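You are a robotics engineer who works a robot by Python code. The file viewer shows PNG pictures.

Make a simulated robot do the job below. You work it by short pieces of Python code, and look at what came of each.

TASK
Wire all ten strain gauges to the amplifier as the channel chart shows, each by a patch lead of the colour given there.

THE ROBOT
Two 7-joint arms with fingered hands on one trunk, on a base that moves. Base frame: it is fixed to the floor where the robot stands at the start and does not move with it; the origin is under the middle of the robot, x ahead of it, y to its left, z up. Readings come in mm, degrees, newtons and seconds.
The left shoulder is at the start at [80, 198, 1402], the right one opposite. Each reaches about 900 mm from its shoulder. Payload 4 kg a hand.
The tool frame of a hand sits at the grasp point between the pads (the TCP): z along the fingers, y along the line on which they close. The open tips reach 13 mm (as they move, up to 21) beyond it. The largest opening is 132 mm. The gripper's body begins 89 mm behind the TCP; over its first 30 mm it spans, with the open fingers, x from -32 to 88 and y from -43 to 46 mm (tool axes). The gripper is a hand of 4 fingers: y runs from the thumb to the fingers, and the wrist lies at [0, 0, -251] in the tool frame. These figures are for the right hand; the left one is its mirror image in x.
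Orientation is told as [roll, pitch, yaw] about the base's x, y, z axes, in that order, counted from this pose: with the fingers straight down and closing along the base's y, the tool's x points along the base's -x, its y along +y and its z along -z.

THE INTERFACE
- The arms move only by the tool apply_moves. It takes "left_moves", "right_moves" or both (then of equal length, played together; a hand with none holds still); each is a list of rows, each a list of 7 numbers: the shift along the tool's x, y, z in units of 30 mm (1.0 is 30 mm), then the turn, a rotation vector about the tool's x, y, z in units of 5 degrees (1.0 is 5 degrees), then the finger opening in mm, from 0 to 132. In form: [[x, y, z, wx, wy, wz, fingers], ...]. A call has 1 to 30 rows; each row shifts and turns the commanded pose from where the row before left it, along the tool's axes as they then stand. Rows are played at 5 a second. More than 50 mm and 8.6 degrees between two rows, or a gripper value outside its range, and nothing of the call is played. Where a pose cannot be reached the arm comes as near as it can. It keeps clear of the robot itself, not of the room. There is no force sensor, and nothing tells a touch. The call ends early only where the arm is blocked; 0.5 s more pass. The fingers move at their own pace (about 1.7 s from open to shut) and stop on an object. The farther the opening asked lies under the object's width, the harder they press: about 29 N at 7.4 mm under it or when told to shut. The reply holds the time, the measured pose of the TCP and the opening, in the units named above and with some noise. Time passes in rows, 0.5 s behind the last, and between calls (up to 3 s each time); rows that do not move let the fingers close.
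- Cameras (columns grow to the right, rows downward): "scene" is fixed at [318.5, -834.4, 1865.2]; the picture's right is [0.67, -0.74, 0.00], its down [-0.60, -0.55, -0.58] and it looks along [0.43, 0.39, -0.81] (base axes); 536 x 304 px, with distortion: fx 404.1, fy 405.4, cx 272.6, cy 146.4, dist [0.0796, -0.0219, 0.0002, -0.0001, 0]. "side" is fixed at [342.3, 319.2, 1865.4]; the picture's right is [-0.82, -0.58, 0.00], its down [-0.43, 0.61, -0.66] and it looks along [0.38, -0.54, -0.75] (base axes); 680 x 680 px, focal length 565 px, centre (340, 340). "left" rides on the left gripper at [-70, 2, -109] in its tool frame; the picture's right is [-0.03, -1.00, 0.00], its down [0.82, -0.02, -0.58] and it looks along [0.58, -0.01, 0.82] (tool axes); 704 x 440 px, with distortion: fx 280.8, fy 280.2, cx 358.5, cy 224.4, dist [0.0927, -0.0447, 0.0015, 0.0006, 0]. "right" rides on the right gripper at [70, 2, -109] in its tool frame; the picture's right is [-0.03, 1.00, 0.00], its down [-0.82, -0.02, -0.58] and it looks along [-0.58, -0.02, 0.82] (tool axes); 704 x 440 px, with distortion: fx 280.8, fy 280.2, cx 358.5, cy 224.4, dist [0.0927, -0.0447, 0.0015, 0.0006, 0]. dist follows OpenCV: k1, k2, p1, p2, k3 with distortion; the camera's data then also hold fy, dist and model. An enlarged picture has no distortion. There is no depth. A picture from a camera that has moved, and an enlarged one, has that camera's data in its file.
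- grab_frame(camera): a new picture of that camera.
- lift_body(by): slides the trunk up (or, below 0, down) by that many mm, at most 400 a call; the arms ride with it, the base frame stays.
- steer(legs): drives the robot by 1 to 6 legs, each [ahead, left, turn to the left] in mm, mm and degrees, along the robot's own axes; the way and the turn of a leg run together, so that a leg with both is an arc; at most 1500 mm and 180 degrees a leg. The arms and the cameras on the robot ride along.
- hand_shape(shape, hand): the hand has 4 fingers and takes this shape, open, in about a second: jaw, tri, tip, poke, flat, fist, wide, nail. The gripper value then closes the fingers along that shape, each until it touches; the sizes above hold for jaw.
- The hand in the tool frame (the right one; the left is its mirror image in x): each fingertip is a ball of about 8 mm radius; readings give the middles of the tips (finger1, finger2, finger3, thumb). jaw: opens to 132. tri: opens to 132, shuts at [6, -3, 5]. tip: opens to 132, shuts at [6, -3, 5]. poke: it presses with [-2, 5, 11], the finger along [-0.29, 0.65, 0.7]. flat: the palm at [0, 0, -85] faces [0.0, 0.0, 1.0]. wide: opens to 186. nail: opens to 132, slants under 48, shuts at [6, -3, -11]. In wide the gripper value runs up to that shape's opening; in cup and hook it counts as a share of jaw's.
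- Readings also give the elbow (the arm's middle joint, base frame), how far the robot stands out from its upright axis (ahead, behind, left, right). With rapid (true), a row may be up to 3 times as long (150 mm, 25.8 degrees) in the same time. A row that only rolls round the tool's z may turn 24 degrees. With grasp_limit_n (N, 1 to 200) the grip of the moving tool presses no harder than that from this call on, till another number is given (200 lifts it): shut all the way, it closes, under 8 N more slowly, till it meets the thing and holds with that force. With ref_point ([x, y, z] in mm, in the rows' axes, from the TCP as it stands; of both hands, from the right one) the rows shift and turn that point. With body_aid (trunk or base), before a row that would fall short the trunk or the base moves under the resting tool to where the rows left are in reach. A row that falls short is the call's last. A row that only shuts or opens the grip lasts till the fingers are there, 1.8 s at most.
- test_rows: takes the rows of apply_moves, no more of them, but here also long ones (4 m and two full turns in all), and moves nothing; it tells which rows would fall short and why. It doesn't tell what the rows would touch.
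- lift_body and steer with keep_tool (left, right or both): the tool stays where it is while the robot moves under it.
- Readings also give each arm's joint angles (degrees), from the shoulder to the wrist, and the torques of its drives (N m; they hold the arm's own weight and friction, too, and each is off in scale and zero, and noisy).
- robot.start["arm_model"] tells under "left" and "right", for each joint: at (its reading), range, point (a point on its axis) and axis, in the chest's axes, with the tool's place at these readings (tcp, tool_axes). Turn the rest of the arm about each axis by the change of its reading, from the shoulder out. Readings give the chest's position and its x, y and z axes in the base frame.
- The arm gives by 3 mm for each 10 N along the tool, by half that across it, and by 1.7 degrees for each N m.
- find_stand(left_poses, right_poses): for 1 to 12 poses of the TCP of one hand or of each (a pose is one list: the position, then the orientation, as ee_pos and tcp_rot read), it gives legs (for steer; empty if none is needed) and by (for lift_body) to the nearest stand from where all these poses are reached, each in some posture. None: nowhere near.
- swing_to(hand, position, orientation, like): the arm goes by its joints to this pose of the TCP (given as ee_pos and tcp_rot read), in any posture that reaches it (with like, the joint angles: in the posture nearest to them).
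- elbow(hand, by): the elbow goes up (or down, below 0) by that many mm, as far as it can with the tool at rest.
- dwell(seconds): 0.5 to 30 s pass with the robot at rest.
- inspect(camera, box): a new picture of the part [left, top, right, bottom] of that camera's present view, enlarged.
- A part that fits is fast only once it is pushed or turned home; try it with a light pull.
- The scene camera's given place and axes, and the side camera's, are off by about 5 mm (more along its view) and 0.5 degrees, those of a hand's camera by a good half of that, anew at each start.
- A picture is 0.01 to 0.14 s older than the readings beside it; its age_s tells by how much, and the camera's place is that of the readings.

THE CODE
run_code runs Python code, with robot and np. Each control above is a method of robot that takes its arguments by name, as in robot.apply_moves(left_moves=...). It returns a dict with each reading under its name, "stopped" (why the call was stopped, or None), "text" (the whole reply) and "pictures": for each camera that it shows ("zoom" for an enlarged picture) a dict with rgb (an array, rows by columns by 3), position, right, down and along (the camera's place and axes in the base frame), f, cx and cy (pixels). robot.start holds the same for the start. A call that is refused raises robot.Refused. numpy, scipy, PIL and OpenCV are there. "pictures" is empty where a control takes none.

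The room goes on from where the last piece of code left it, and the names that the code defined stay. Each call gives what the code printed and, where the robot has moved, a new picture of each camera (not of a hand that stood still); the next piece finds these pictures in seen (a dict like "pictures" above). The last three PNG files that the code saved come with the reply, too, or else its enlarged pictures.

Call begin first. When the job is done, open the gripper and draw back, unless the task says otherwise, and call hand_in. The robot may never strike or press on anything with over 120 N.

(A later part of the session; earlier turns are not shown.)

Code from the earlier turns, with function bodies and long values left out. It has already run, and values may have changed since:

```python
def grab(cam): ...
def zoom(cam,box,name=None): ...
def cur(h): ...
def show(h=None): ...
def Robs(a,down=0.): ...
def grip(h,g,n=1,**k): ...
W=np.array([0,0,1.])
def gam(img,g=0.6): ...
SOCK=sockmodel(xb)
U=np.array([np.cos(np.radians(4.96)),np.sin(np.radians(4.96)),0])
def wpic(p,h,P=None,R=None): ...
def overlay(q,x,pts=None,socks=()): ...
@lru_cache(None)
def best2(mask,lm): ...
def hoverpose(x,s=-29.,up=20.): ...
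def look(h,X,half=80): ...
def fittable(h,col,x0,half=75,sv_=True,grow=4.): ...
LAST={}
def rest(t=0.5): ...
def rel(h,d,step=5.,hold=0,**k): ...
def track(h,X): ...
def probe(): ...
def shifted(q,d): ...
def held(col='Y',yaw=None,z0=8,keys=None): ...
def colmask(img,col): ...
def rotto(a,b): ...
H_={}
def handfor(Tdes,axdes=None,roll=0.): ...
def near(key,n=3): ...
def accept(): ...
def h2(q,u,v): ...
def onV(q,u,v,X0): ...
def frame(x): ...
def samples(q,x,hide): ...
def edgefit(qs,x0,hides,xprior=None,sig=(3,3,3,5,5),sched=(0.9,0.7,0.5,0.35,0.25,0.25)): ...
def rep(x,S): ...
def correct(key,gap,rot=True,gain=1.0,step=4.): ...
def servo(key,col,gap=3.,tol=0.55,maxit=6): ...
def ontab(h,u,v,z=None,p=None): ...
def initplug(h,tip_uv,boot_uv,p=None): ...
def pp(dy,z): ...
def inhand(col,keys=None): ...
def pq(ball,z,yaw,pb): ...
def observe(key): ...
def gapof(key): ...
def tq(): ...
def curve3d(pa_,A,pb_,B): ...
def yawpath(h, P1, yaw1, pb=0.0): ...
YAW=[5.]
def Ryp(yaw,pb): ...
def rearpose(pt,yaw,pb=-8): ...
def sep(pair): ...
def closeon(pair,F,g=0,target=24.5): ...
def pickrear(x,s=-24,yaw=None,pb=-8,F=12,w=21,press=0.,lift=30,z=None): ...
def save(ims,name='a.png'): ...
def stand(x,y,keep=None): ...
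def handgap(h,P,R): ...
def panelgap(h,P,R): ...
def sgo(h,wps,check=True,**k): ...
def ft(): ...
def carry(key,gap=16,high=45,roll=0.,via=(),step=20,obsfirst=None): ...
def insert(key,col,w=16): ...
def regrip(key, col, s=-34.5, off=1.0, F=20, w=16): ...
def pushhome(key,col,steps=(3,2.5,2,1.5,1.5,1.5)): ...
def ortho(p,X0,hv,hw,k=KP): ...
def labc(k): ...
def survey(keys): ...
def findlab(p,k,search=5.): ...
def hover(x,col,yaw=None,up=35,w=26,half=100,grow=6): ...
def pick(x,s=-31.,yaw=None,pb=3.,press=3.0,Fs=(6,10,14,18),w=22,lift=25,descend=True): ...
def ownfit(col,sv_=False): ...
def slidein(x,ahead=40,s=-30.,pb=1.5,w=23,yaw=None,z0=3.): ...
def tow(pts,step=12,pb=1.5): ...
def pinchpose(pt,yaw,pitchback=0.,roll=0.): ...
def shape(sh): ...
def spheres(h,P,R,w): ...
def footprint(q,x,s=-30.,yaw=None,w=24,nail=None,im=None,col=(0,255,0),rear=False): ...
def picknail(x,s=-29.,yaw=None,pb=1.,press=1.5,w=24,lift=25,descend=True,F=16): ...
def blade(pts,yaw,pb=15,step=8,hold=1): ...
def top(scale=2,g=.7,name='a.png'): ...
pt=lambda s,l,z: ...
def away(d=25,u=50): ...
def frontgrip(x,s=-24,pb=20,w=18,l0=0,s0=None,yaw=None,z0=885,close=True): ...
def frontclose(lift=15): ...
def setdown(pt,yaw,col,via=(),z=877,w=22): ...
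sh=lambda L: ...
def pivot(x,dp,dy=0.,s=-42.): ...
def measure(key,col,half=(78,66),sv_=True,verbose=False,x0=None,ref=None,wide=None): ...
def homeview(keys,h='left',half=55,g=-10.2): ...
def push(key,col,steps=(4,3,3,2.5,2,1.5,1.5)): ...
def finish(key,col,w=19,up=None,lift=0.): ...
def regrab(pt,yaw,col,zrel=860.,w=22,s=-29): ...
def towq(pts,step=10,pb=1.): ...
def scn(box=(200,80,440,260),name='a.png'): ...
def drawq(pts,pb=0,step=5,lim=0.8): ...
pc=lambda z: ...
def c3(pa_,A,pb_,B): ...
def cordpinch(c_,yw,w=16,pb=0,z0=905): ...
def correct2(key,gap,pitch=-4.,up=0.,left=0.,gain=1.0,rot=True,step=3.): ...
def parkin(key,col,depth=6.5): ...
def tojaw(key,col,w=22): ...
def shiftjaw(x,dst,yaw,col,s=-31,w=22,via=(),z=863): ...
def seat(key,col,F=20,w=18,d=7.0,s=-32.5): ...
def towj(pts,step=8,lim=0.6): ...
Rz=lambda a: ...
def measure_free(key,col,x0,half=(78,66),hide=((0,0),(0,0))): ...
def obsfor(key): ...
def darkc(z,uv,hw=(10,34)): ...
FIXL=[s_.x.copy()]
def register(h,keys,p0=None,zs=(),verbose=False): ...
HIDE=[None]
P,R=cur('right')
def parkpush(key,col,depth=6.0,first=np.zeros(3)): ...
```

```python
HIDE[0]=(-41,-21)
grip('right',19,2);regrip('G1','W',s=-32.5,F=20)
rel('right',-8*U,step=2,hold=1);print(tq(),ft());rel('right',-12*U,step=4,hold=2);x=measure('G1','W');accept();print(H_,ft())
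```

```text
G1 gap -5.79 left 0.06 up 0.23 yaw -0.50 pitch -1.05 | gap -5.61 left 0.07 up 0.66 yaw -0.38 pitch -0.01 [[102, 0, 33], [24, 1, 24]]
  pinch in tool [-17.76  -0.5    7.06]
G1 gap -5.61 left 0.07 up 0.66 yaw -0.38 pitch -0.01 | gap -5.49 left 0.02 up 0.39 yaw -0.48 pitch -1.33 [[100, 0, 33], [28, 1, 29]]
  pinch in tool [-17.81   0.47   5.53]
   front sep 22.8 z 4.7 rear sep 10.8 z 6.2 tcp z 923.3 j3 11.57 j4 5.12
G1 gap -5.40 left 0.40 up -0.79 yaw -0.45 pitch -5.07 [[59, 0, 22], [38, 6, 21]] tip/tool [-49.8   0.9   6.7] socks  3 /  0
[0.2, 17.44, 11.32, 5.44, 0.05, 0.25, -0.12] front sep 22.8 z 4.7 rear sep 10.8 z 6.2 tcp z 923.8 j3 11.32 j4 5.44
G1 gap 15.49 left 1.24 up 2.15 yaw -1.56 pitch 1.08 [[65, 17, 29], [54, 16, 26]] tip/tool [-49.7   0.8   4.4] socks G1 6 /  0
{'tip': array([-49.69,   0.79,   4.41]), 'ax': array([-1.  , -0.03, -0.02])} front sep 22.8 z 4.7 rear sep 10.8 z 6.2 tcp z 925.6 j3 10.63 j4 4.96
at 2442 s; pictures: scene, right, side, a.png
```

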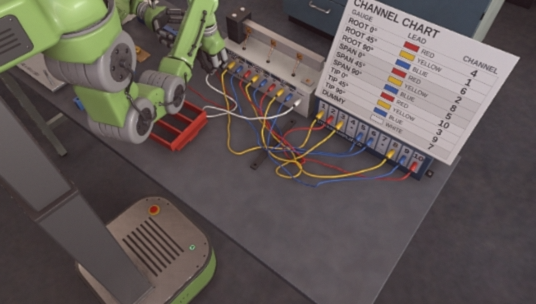

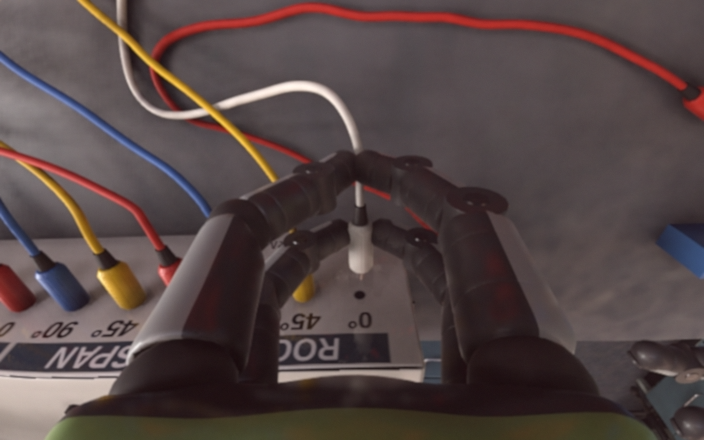

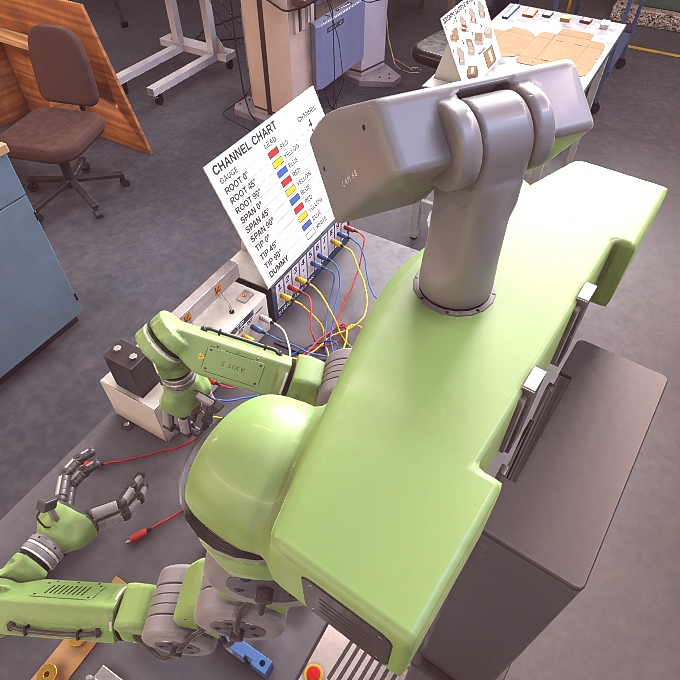

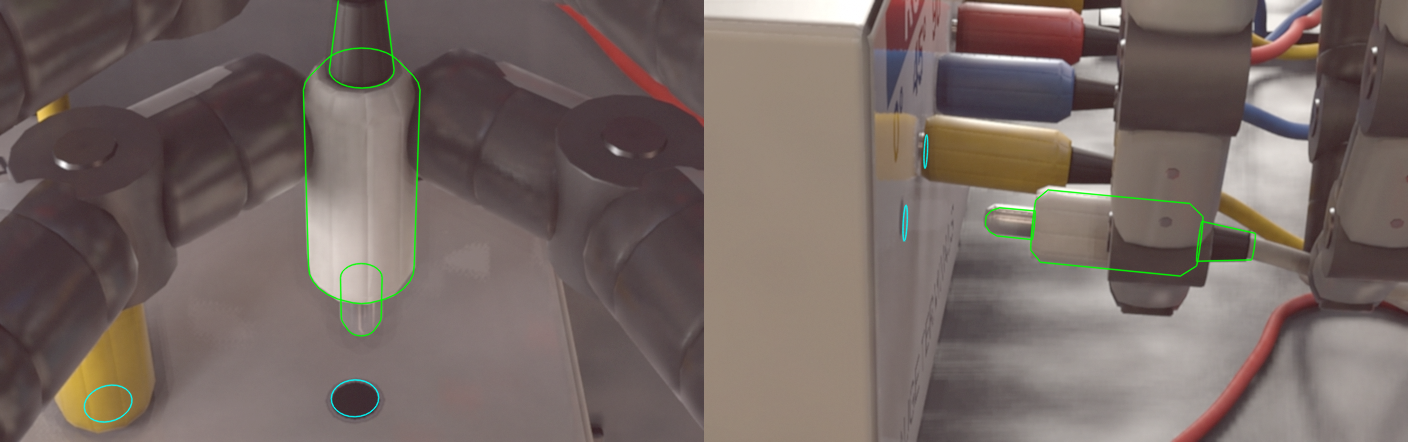

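```python
FIXL[0]=None;HIDE[0]=None
P,R=cur('left');R1=Robs(24,8)
sgo('left',[(np.array([890,200,1010.]),R1),(np.array([860,230,1050.]),R1)],step=20,hold=0)
towj([(955,-12,965),(925,20,1000),(900,50,1005)],step=12)
z=zoom('scene',[120,10,340,190]);save([gam(z['rgb'],.7),gam(grab('right')['rgb'],.7)])
```

```text
(955, -12, 965) sep 22.8/10.8 [-0.04, 16.93, 11.16, 5.07, -0.03, 0.21, -0.09]
(925, 20, 1000) sep 22.8/10.8 [0.31, 15.76, 11.45, 4.84, 0.27, 0.11, -0.04]
(900, 50, 1005) sep 22.8/10.8 [0.2, 15.26, 11.5, 5.14, 0.11, 0.2, -0.09]
at 2449 s; pictures: scene, right, left, side, a.png
```

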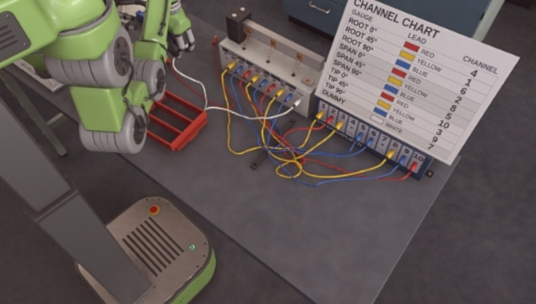

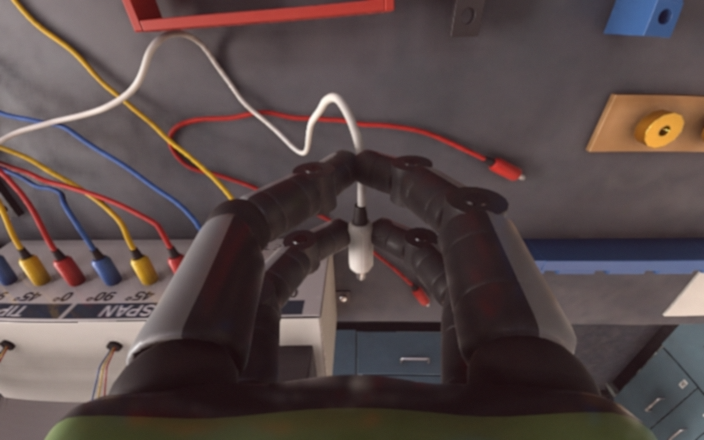

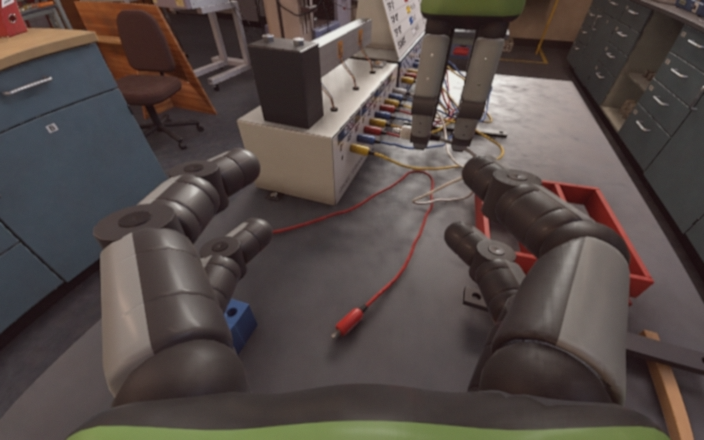

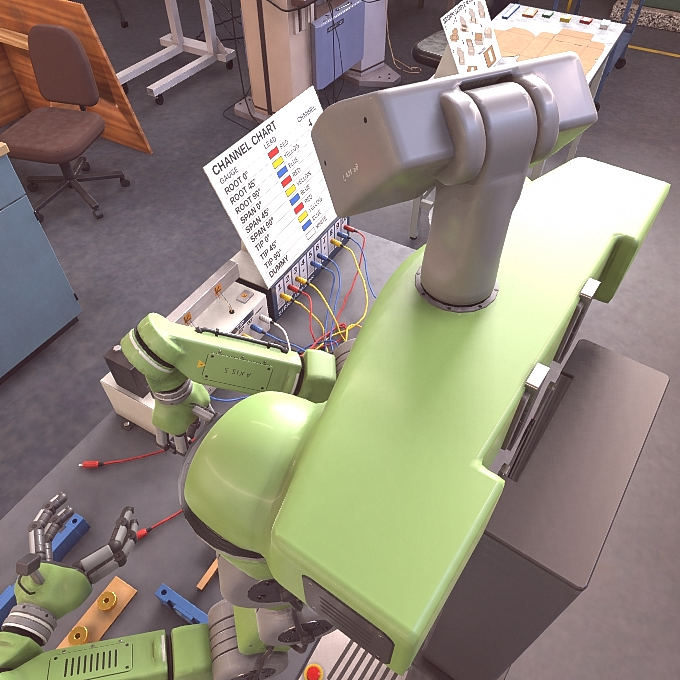

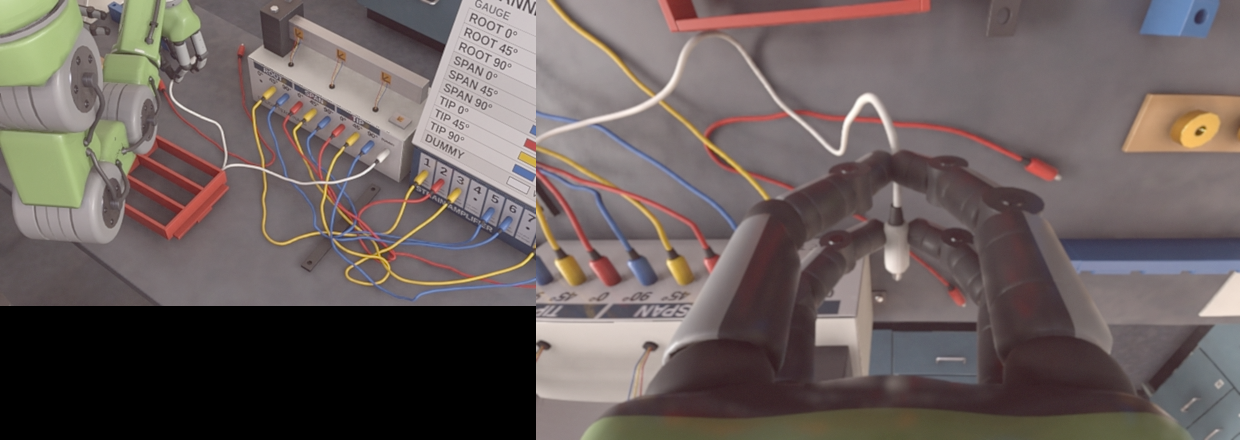

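```python
towj([(900,-60,1005),(905,-170,1005),(910,-260,1000)],step=12)
stand(440,-170);print(tq(),ft());stand(447,-310);print(tq(),ft())
show('right');show('left')
z=zoom('scene',[160,60,440,230]);save([gam(z['rgb'],.7),gam(grab('right')['rgb'],.7)])
```

```text
(900, -60, 1005) sep 22.8/10.8 [-0.13, 10.18, 11.2, 5.04, -0.07, 0.2, -0.06]
(905, -170, 1005) sep 22.8/10.8 [-0.46, 9.76, 11.43, 5.06, -0.09, 0.15, 0.02]
(910, -260, 1000) sep 22.8/10.8 [-0.32, 9.15, 11.74, 5.24, 0.0, 0.15, -0.04]
base [436.6, -171.1, -0.2]
[-0.32, 10.15, 11.0, 4.94, 0.12, 0.08, -0.03] front sep 22.8 z 4.7 rear sep 10.8 z 6.2 tcp z 1004.8 j3 11.0 j4 4.94
base [452.7, -309.1, -0.3]
[0.52, 10.23, 10.85, 4.85, 0.03, -0.08, -0.08] front sep 22.8 z 4.7 rear sep 10.8 z 6.2 tcp z 1007.3 j3 10.85 j4 4.85
right [878.8, -548.2, 1007.3] [0.0, 0.9, 6.5] w 0.0 q [7.3, -35.3, 93.9, 56.9, 111.5, 157.7, 7.6] el [592.9, -515.7, 1158.7]
base [452.7, -309.1, -0.3] chest [450.6, -303.6, 1353.1] t 2460.2
left [874.7, -53.8, 1047.3] [0.7, -82.3, -66.6] w 91.1 q [49.6, -3.5, 18.9, 91.0, 158.3, -158.3, 83.2] el [580.1, -60.3, 1031.5]
base [452.7, -309.1, -0.3] chest [450.6, -303.6, 1353.1] t 2460.2
at 2461 s; pictures: scene, right, left, side, a.png
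```

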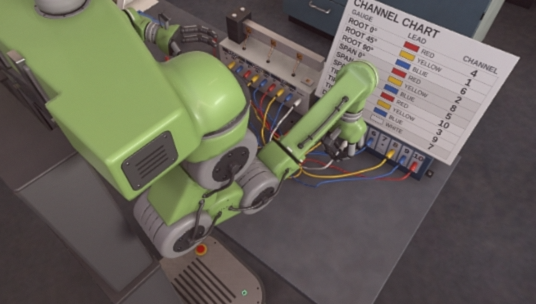

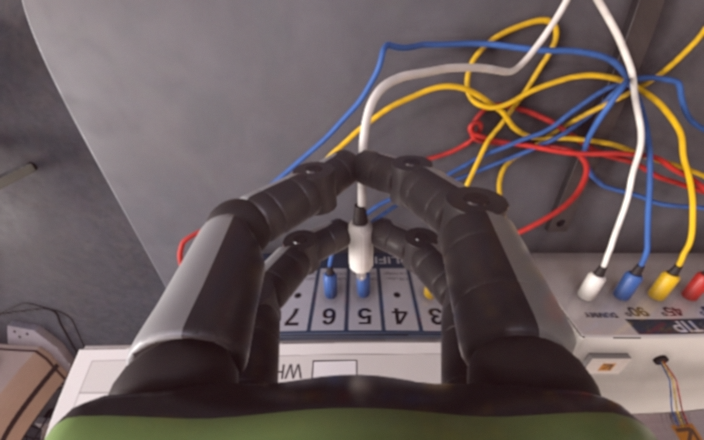

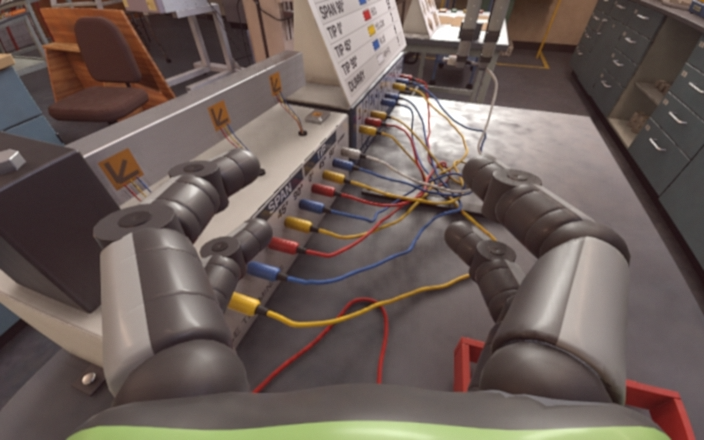

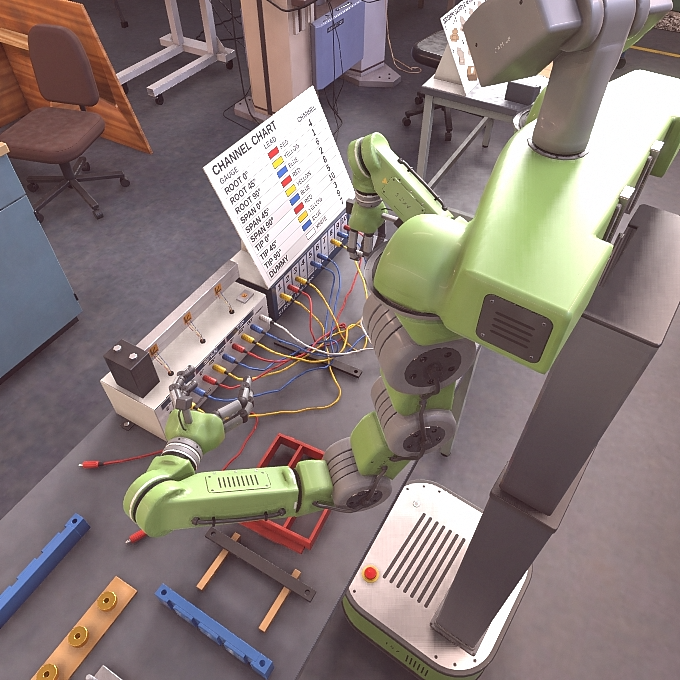

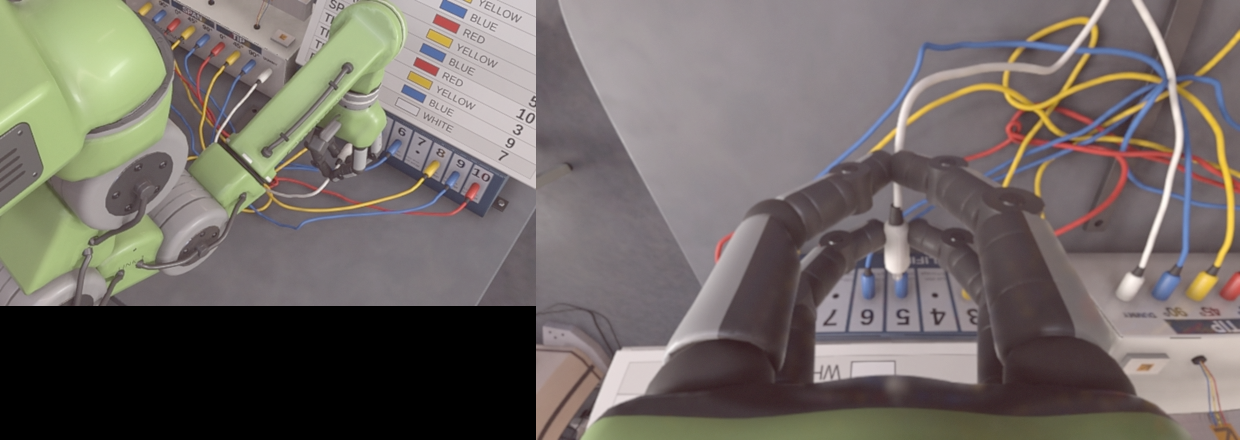

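```python
S=SOCK['A7']
towj([S-75*U+60*W,S-45*U+38*W],step=12)
P_,R_=obsfor('A7');P,R=cur('left')
sgo('left',[(np.array([885,-250,1030.]),R_),(P_-25*U+25*W,R_),(P_,R_)],g=90,step=20,hold=2);show('left')
save([gam(grab('right')['rgb'],.7),gam(zoom('left',[200,20,560,245])['rgb'],.7)])
```

```text
[ 965.65 -608.78  978.43] sep 22.8/10.8 [-0.31, 12.61, 11.39, 5.51, 0.06, -0.03, 0.05]
[ 995.54 -606.19  956.43] sep 22.8/10.8 [0.28, 14.36, 11.57, 4.97, 0.13, -0.1, 0.02]
left [934.8, -457.0, 972.4] [-0.1, -82.0, -70.0] w 91.1 q [-18.9, -6.1, 10.0, 90.8, 92.7, -61.4, 28.7] el [557.9, -122.3, 1020.3]
base [449.6, -304.7, -0.2] chest [451.8, -310.4, 1353.6] t 2470.1
at 2470 s; pictures: scene, right, left, side, a.png
```

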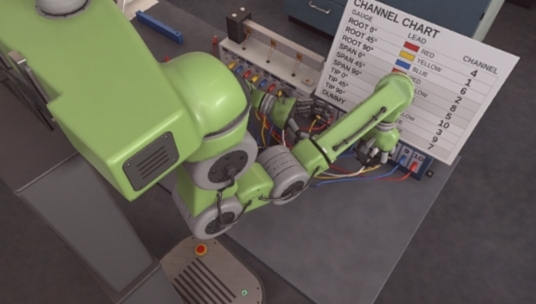

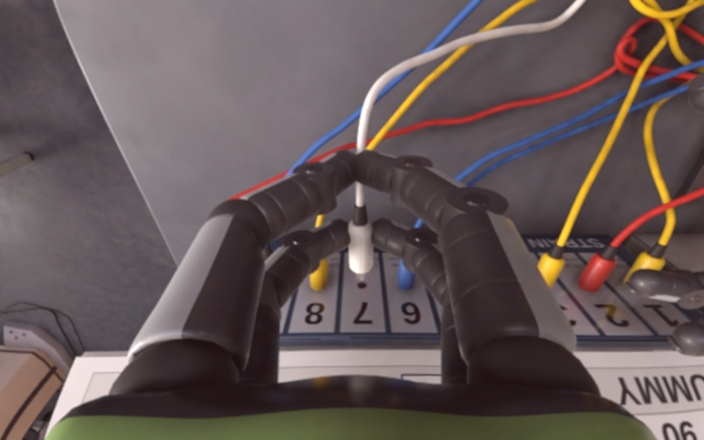

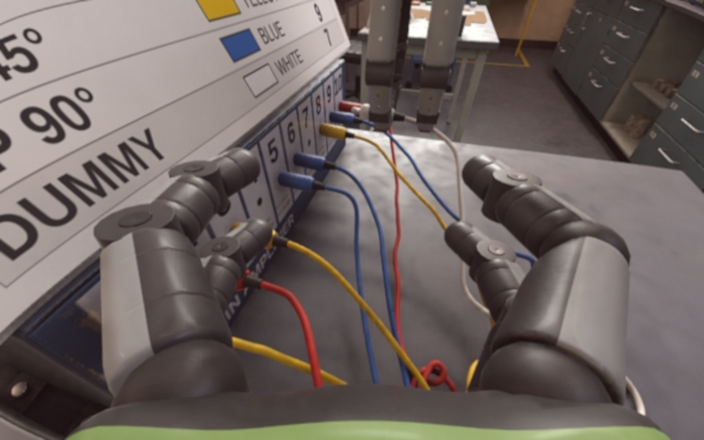

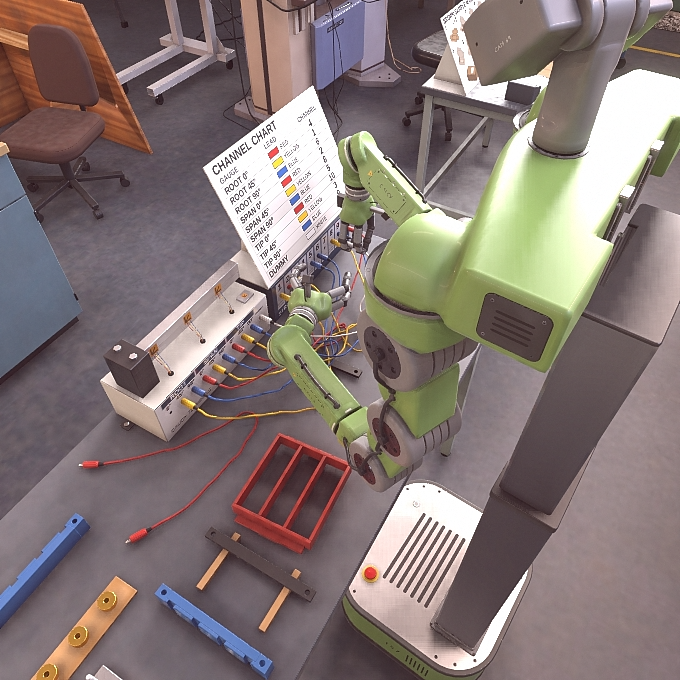

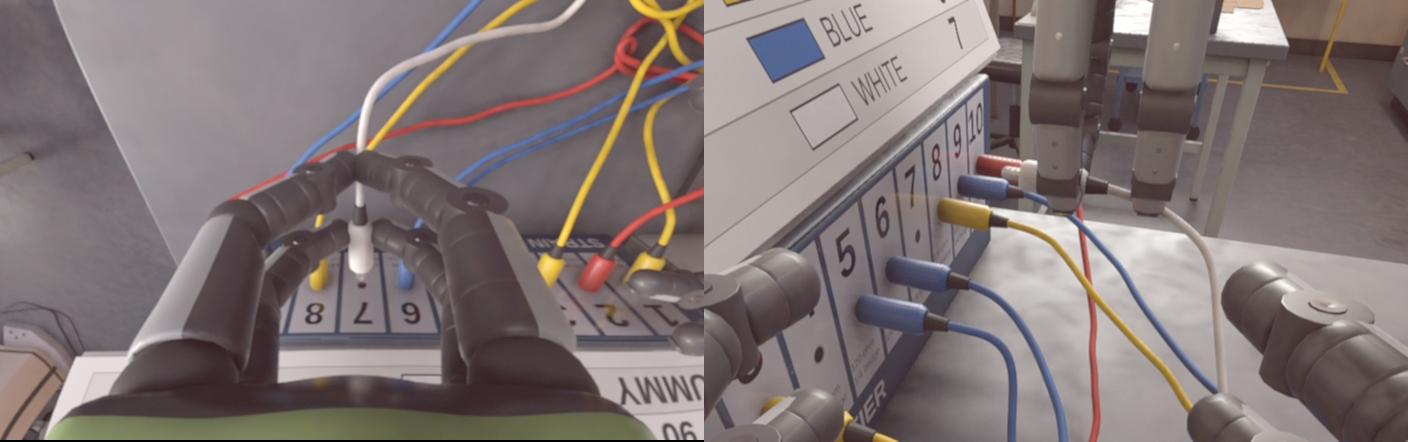

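```python
sgo('right',[handfor(S-28*U+14*W,roll=0),handfor(S-16*U,roll=0)],step=6,hold=2);YAW[0]=5;print(ft())
x=measure('A7','W',verbose=True)
```

```text
front sep 22.8 z 4.7 rear sep 9.7 z 6.2 tcp z 924.6 j3 11.6 j4 5.59
left reg [0.5  1.85 2.98] ['A4', 'a5', 'A7', 'a6z', 'A7z', 'a7z'] 1.5
right reg [-0.23 -0.58  1.39] ['a3', 'a6', 'A7', 'a7', 'a8', 'A7z'] 3.8
A7 gap 16.38 left 0.24 up 2.71 yaw 0.14 pitch 2.90 [[66, 16, 25], [33, 9, 27]] tip/tool [-50.    0.9   3.8] socks A7 6 / a6A7a7 6
at 2474 s; pictures: scene, right, side, a.png
```

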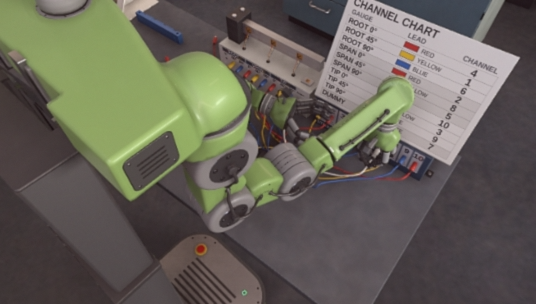

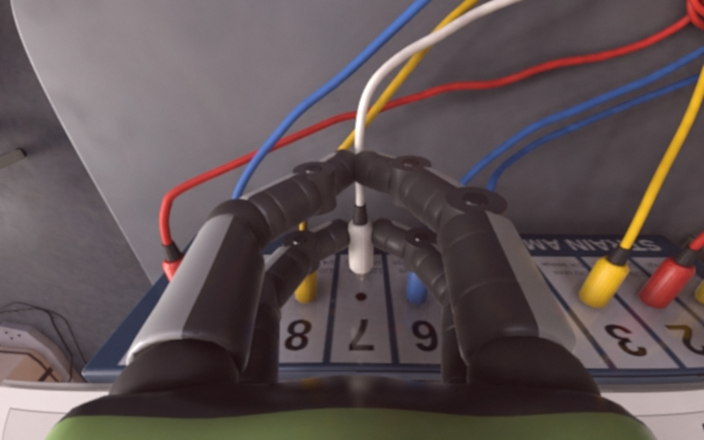

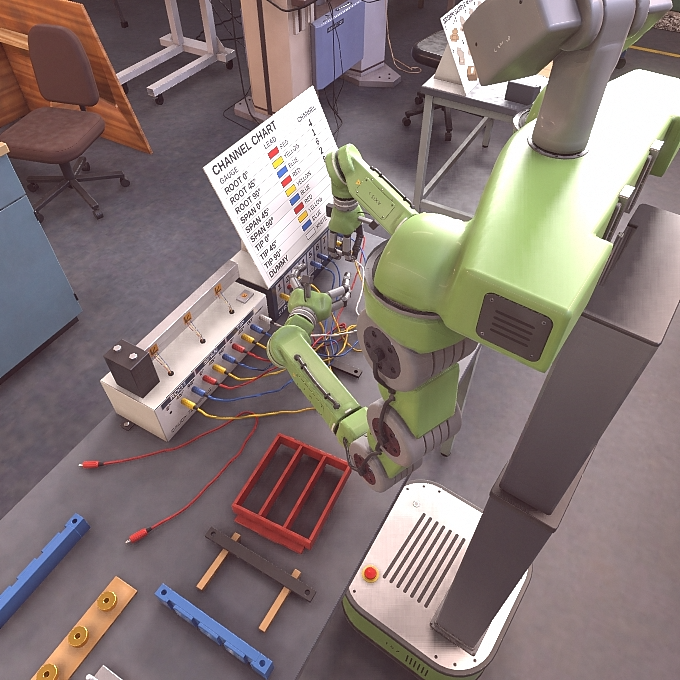

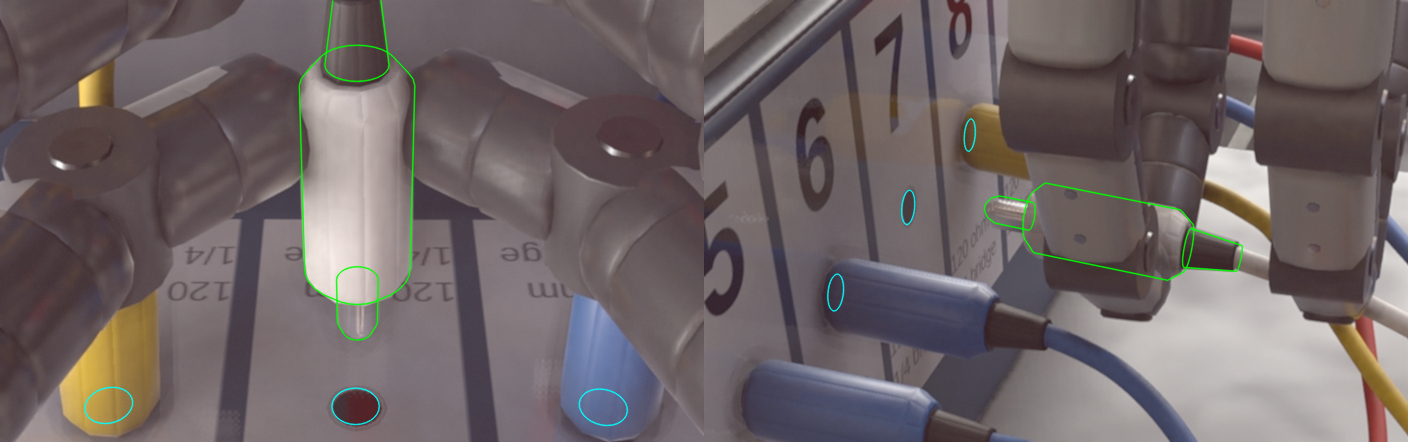

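```python
accept();print(servo('A7','W',maxit=4))
```

```text
A7 gap 6.00 left 1.05 up -1.64 yaw 0.33 pitch -0.65 [[55, 15, 33], [23, 18, 33]] tip/tool [-50.3   0.9   4.4] socks A7 6 / a6A7a7 6
A7 gap 2.27 left -0.28 up 0.67 yaw 0.36 pitch -0.55 [[65, 16, 33], [15, 12, 26]] tip/tool [-50.2   1.    4.1] socks  5 / a6A7 5
A7 gap 3.84 left -0.01 up -0.71 yaw 0.30 pitch -0.66 [[67, 14, 34], [22, 16, 29]] tip/tool [-50.3   0.9   4.3] socks A7 6 / a6A7 5
A7 gap 3.42 left 0.18 up 0.53 yaw 0.33 pitch -0.66 [[64, 17, 34], [21, 17, 28]] tip/tool [-50.3   1.    4.3] socks A7 6 / a6A7 5
True
at 2477 s; pictures: scene, right, side, a.png
```

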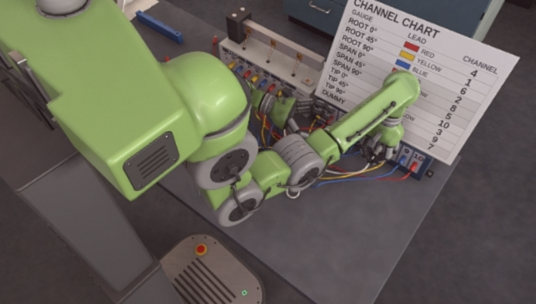

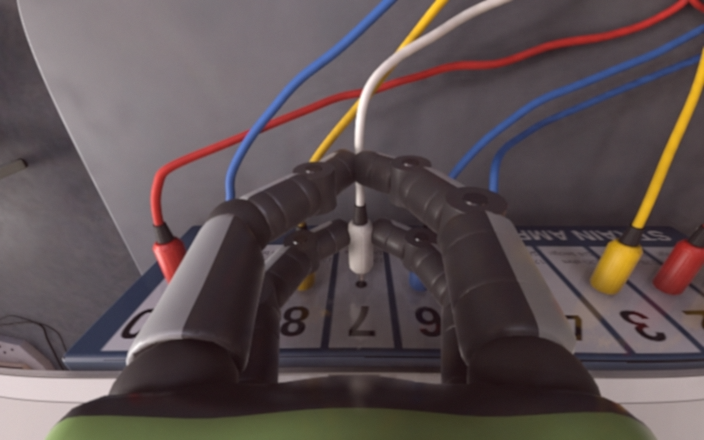

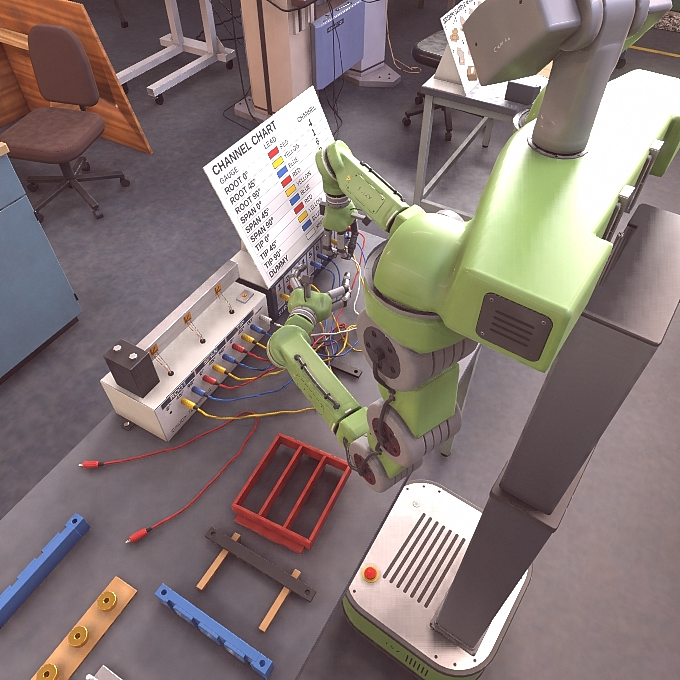

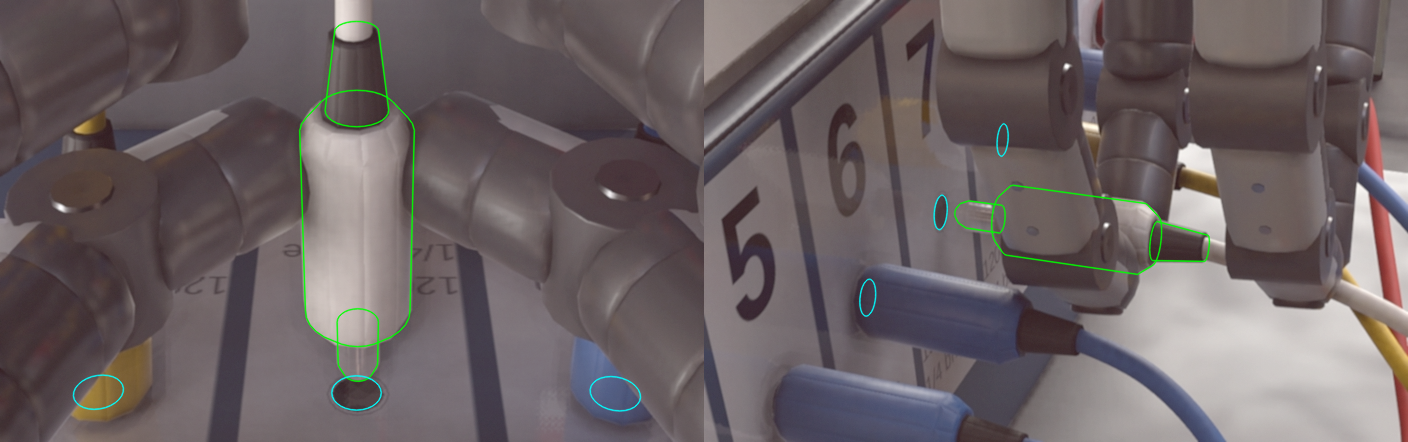

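```python
ok=push('A7','W');print(ok)
if ok: print(finish('A7','W',w=18))
```

```text
A7 gap -2.23 left 0.33 up 1.82 yaw 0.41 pitch 0.50 [[70, 2, 26], [27, 1, 29]] tip/tool [-49.4   1.    3.1] socks  4 / a5a6 4
    cmd 4.0 j2 21.8 j6 -0.46 j1 -0.0 sep 22.8
A7 gap -3.63 left 0.37 up 2.22 yaw 0.81 pitch 1.86 [[70, 0, 24], [27, 2, 26]] tip/tool [-49.3   1.3   2.5] socks  4 / a5a6 4
    cmd 7.0 j2 23.1 j6 -0.88 j1 -0.3 sep 22.8
A7 gap -5.92 left 0.36 up 1.58 yaw -0.09 pitch 1.85 [[69, 0, 34], [19, 0, 28]] tip/tool [-49.2   0.8   2.5] socks  4 / a5a6 4
    cmd 10.0 j2 24.2 j6 -0.85 j1 -1.1 sep 22.8
A7 gap -8.83 left 0.34 up 1.85 yaw -0.08 pitch 1.96 [[69, 0, 27], [25, 0, 33]] tip/tool [-49.1   0.8   2.5] socks  4 / a5a6 4
    cmd 12.5 j2 23.4 j6 -0.73 j1 -1.4 sep 22.8
A7 gap -9.67 left 0.24 up 1.83 yaw 0.21 pitch 1.95 [[68, 0, 35], [16, 0, 29]] tip/tool [-49.1   1.1   2.7] socks  4 / a5a6 4
    cmd 14.5 j2 25.7 j6 -1.38 j1 -1.5 sep 22.8
True
A7 gap -9.37 left 0.50 up 1.30 yaw 0.31 pitch 0.29 [[70, 0, 26], [23, 0, 32]] tip/tool [-49.8   1.    3.2] socks  4 / a5a6 4
   pull j6 0.31
   seat j6 -1.91
A7 gap -10.20 left -0.00 up 0.00 yaw 0.04 pitch 0.00 | gap -9.80 left 0.33 up 1.27 yaw 0.05 pitch 0.86 [[95, 0, 23], [71, 0, 33]]
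True
at 2487 s; pictures: scene, right, side, a.png
```

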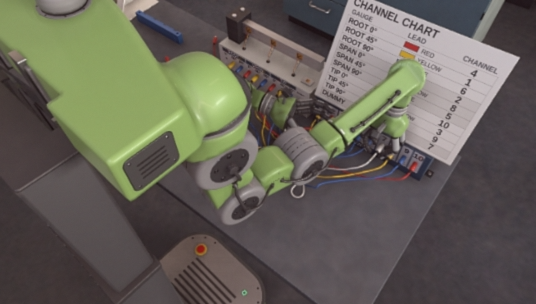

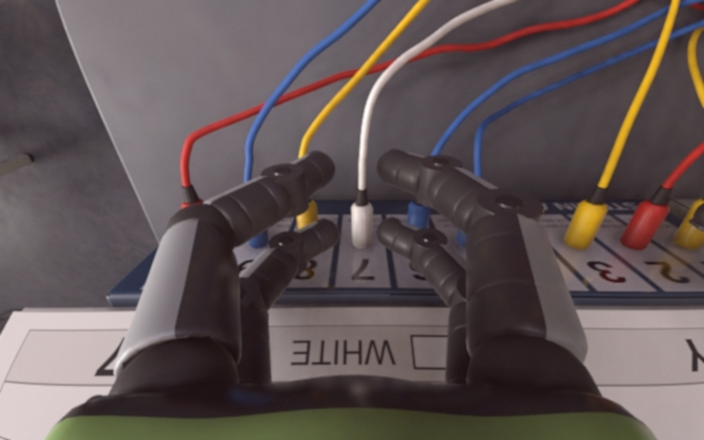

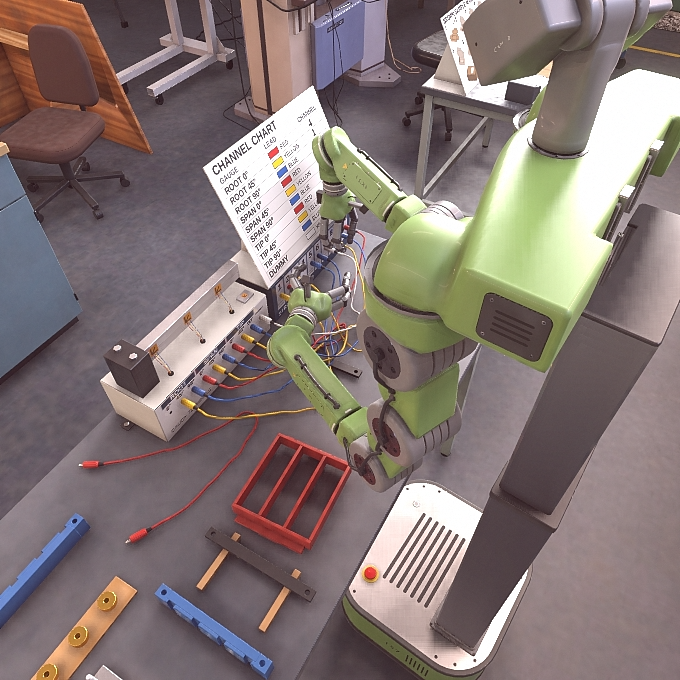

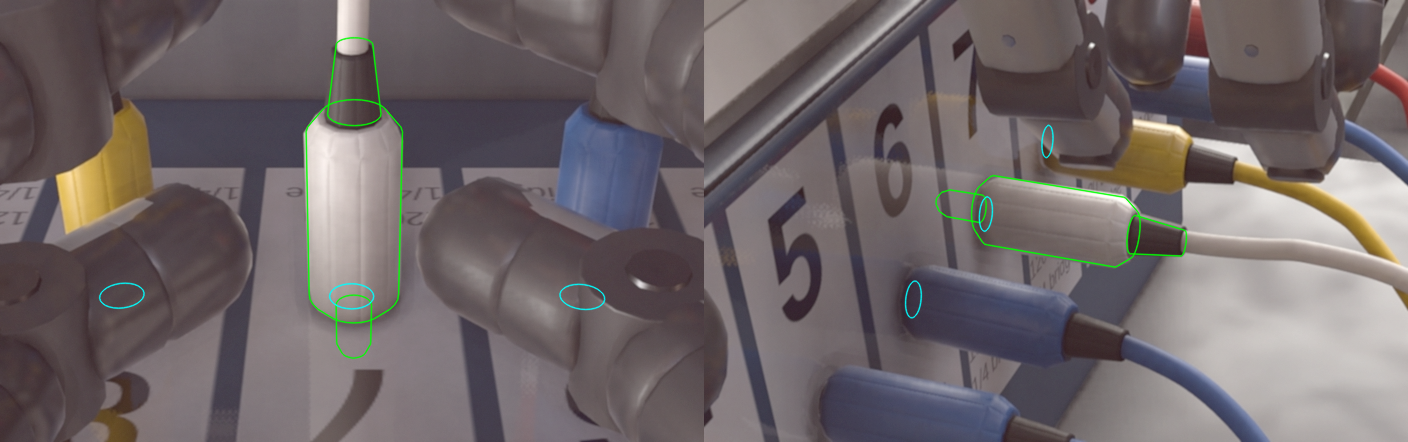

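```python
away(40,50)
P,R=cur('left');sgo('left',[(P-25*U+40*W,R),(np.array([880,-250,1050.]),R),(np.array([865,10,1075.]),Rz(40)@Robs(20,8))],step=20,hold=0)
sgo('right',[pinchpose([900,-480,1000],5,0),pinchpose([890,-380,1000],5,0)],step=20,hold=0)
shape('nail');grip('right',22,2)
stand(430,-50);stand(445,200)
show('left');show('right')
sgo('right',yawpath('right',pinchpose([1035,130,940],35,0)[0],35,0),step=20,hold=3)
q=top()
```

```text
base [434.5, -51.8, -0.1]
base [439.8, 203.2, -0.3]
left [858.4, 522.2, 1074.1] [-2.0, -82.1, -27.8] w 91.1 q [64.5, -22.1, 23.6, 110.3, 124.7, -119.3, 61.9] el [511.6, 376.8, 1029.1]
base [439.8, 203.2, -0.3] chest [442.4, 202.9, 1351.6] t 2506.8
right [861.4, 127.6, 1005.3] [0.3, 0.2, 4.7] w 21.8 q [-19.9, -30.5, 87.9, 60.4, 107.0, 163.0, 31.7] el [590.5, 28.2, 1146.8]
base [439.8, 203.2, -0.3] chest [442.4, 202.9, 1351.6] t 2506.8
at 2509 s; pictures: scene, right, left, side, a.png
```

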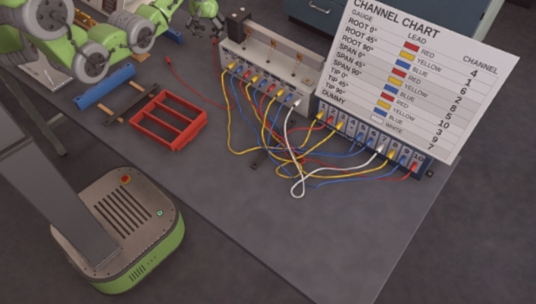

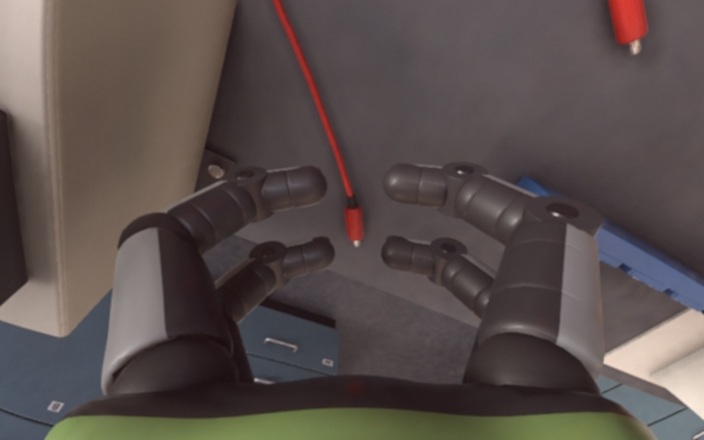

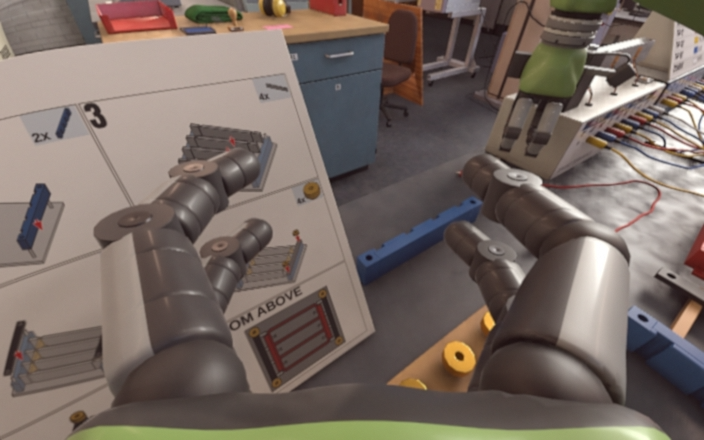

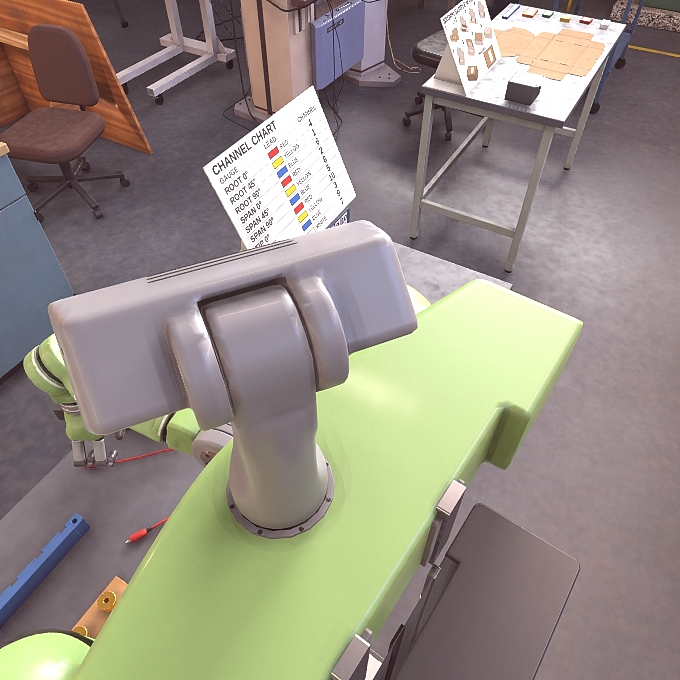

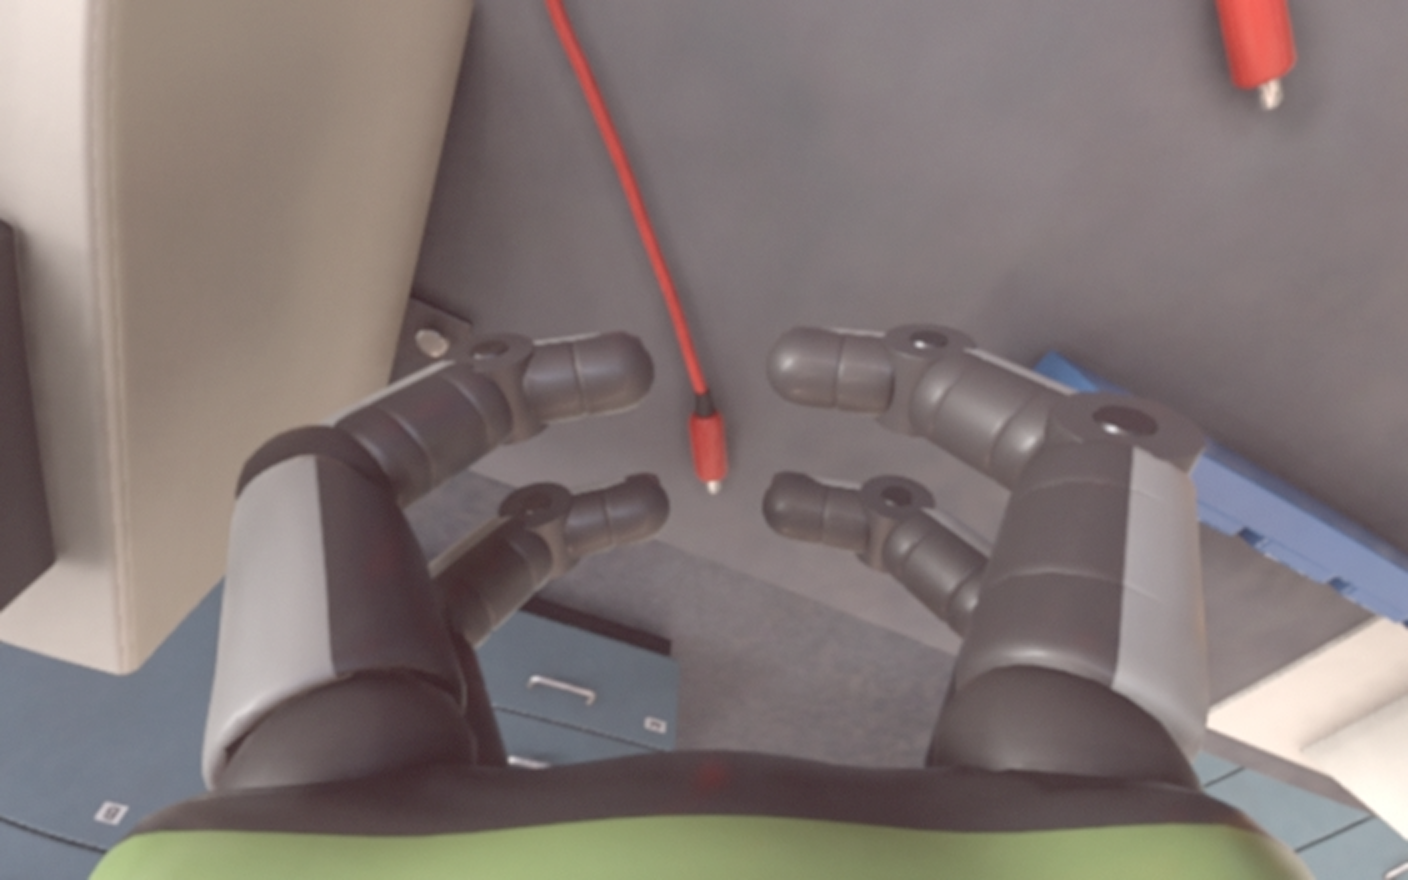

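```python
x0=initplug('right',(357,246),(352,197),q);print(x0)
xr=hover(x0,'R',up=40,w=24,grow=7);print(xr,panelgap('right',*cur('right')))
q=wpic(grab('right'),'right');save([LAST['tab'],footprint(q,xr,s=-31,w=24)])
```

```text
[1088.89  160.98  855.2    37.75    0.  ]
table fit [1090.32  162.14  855.2    37.99   -0.  ] [53.]
[1090.32  162.14  855.2    37.99   -0.  ] 34.85047394960293
at 2511 s; pictures: scene, right, side, a.png
```

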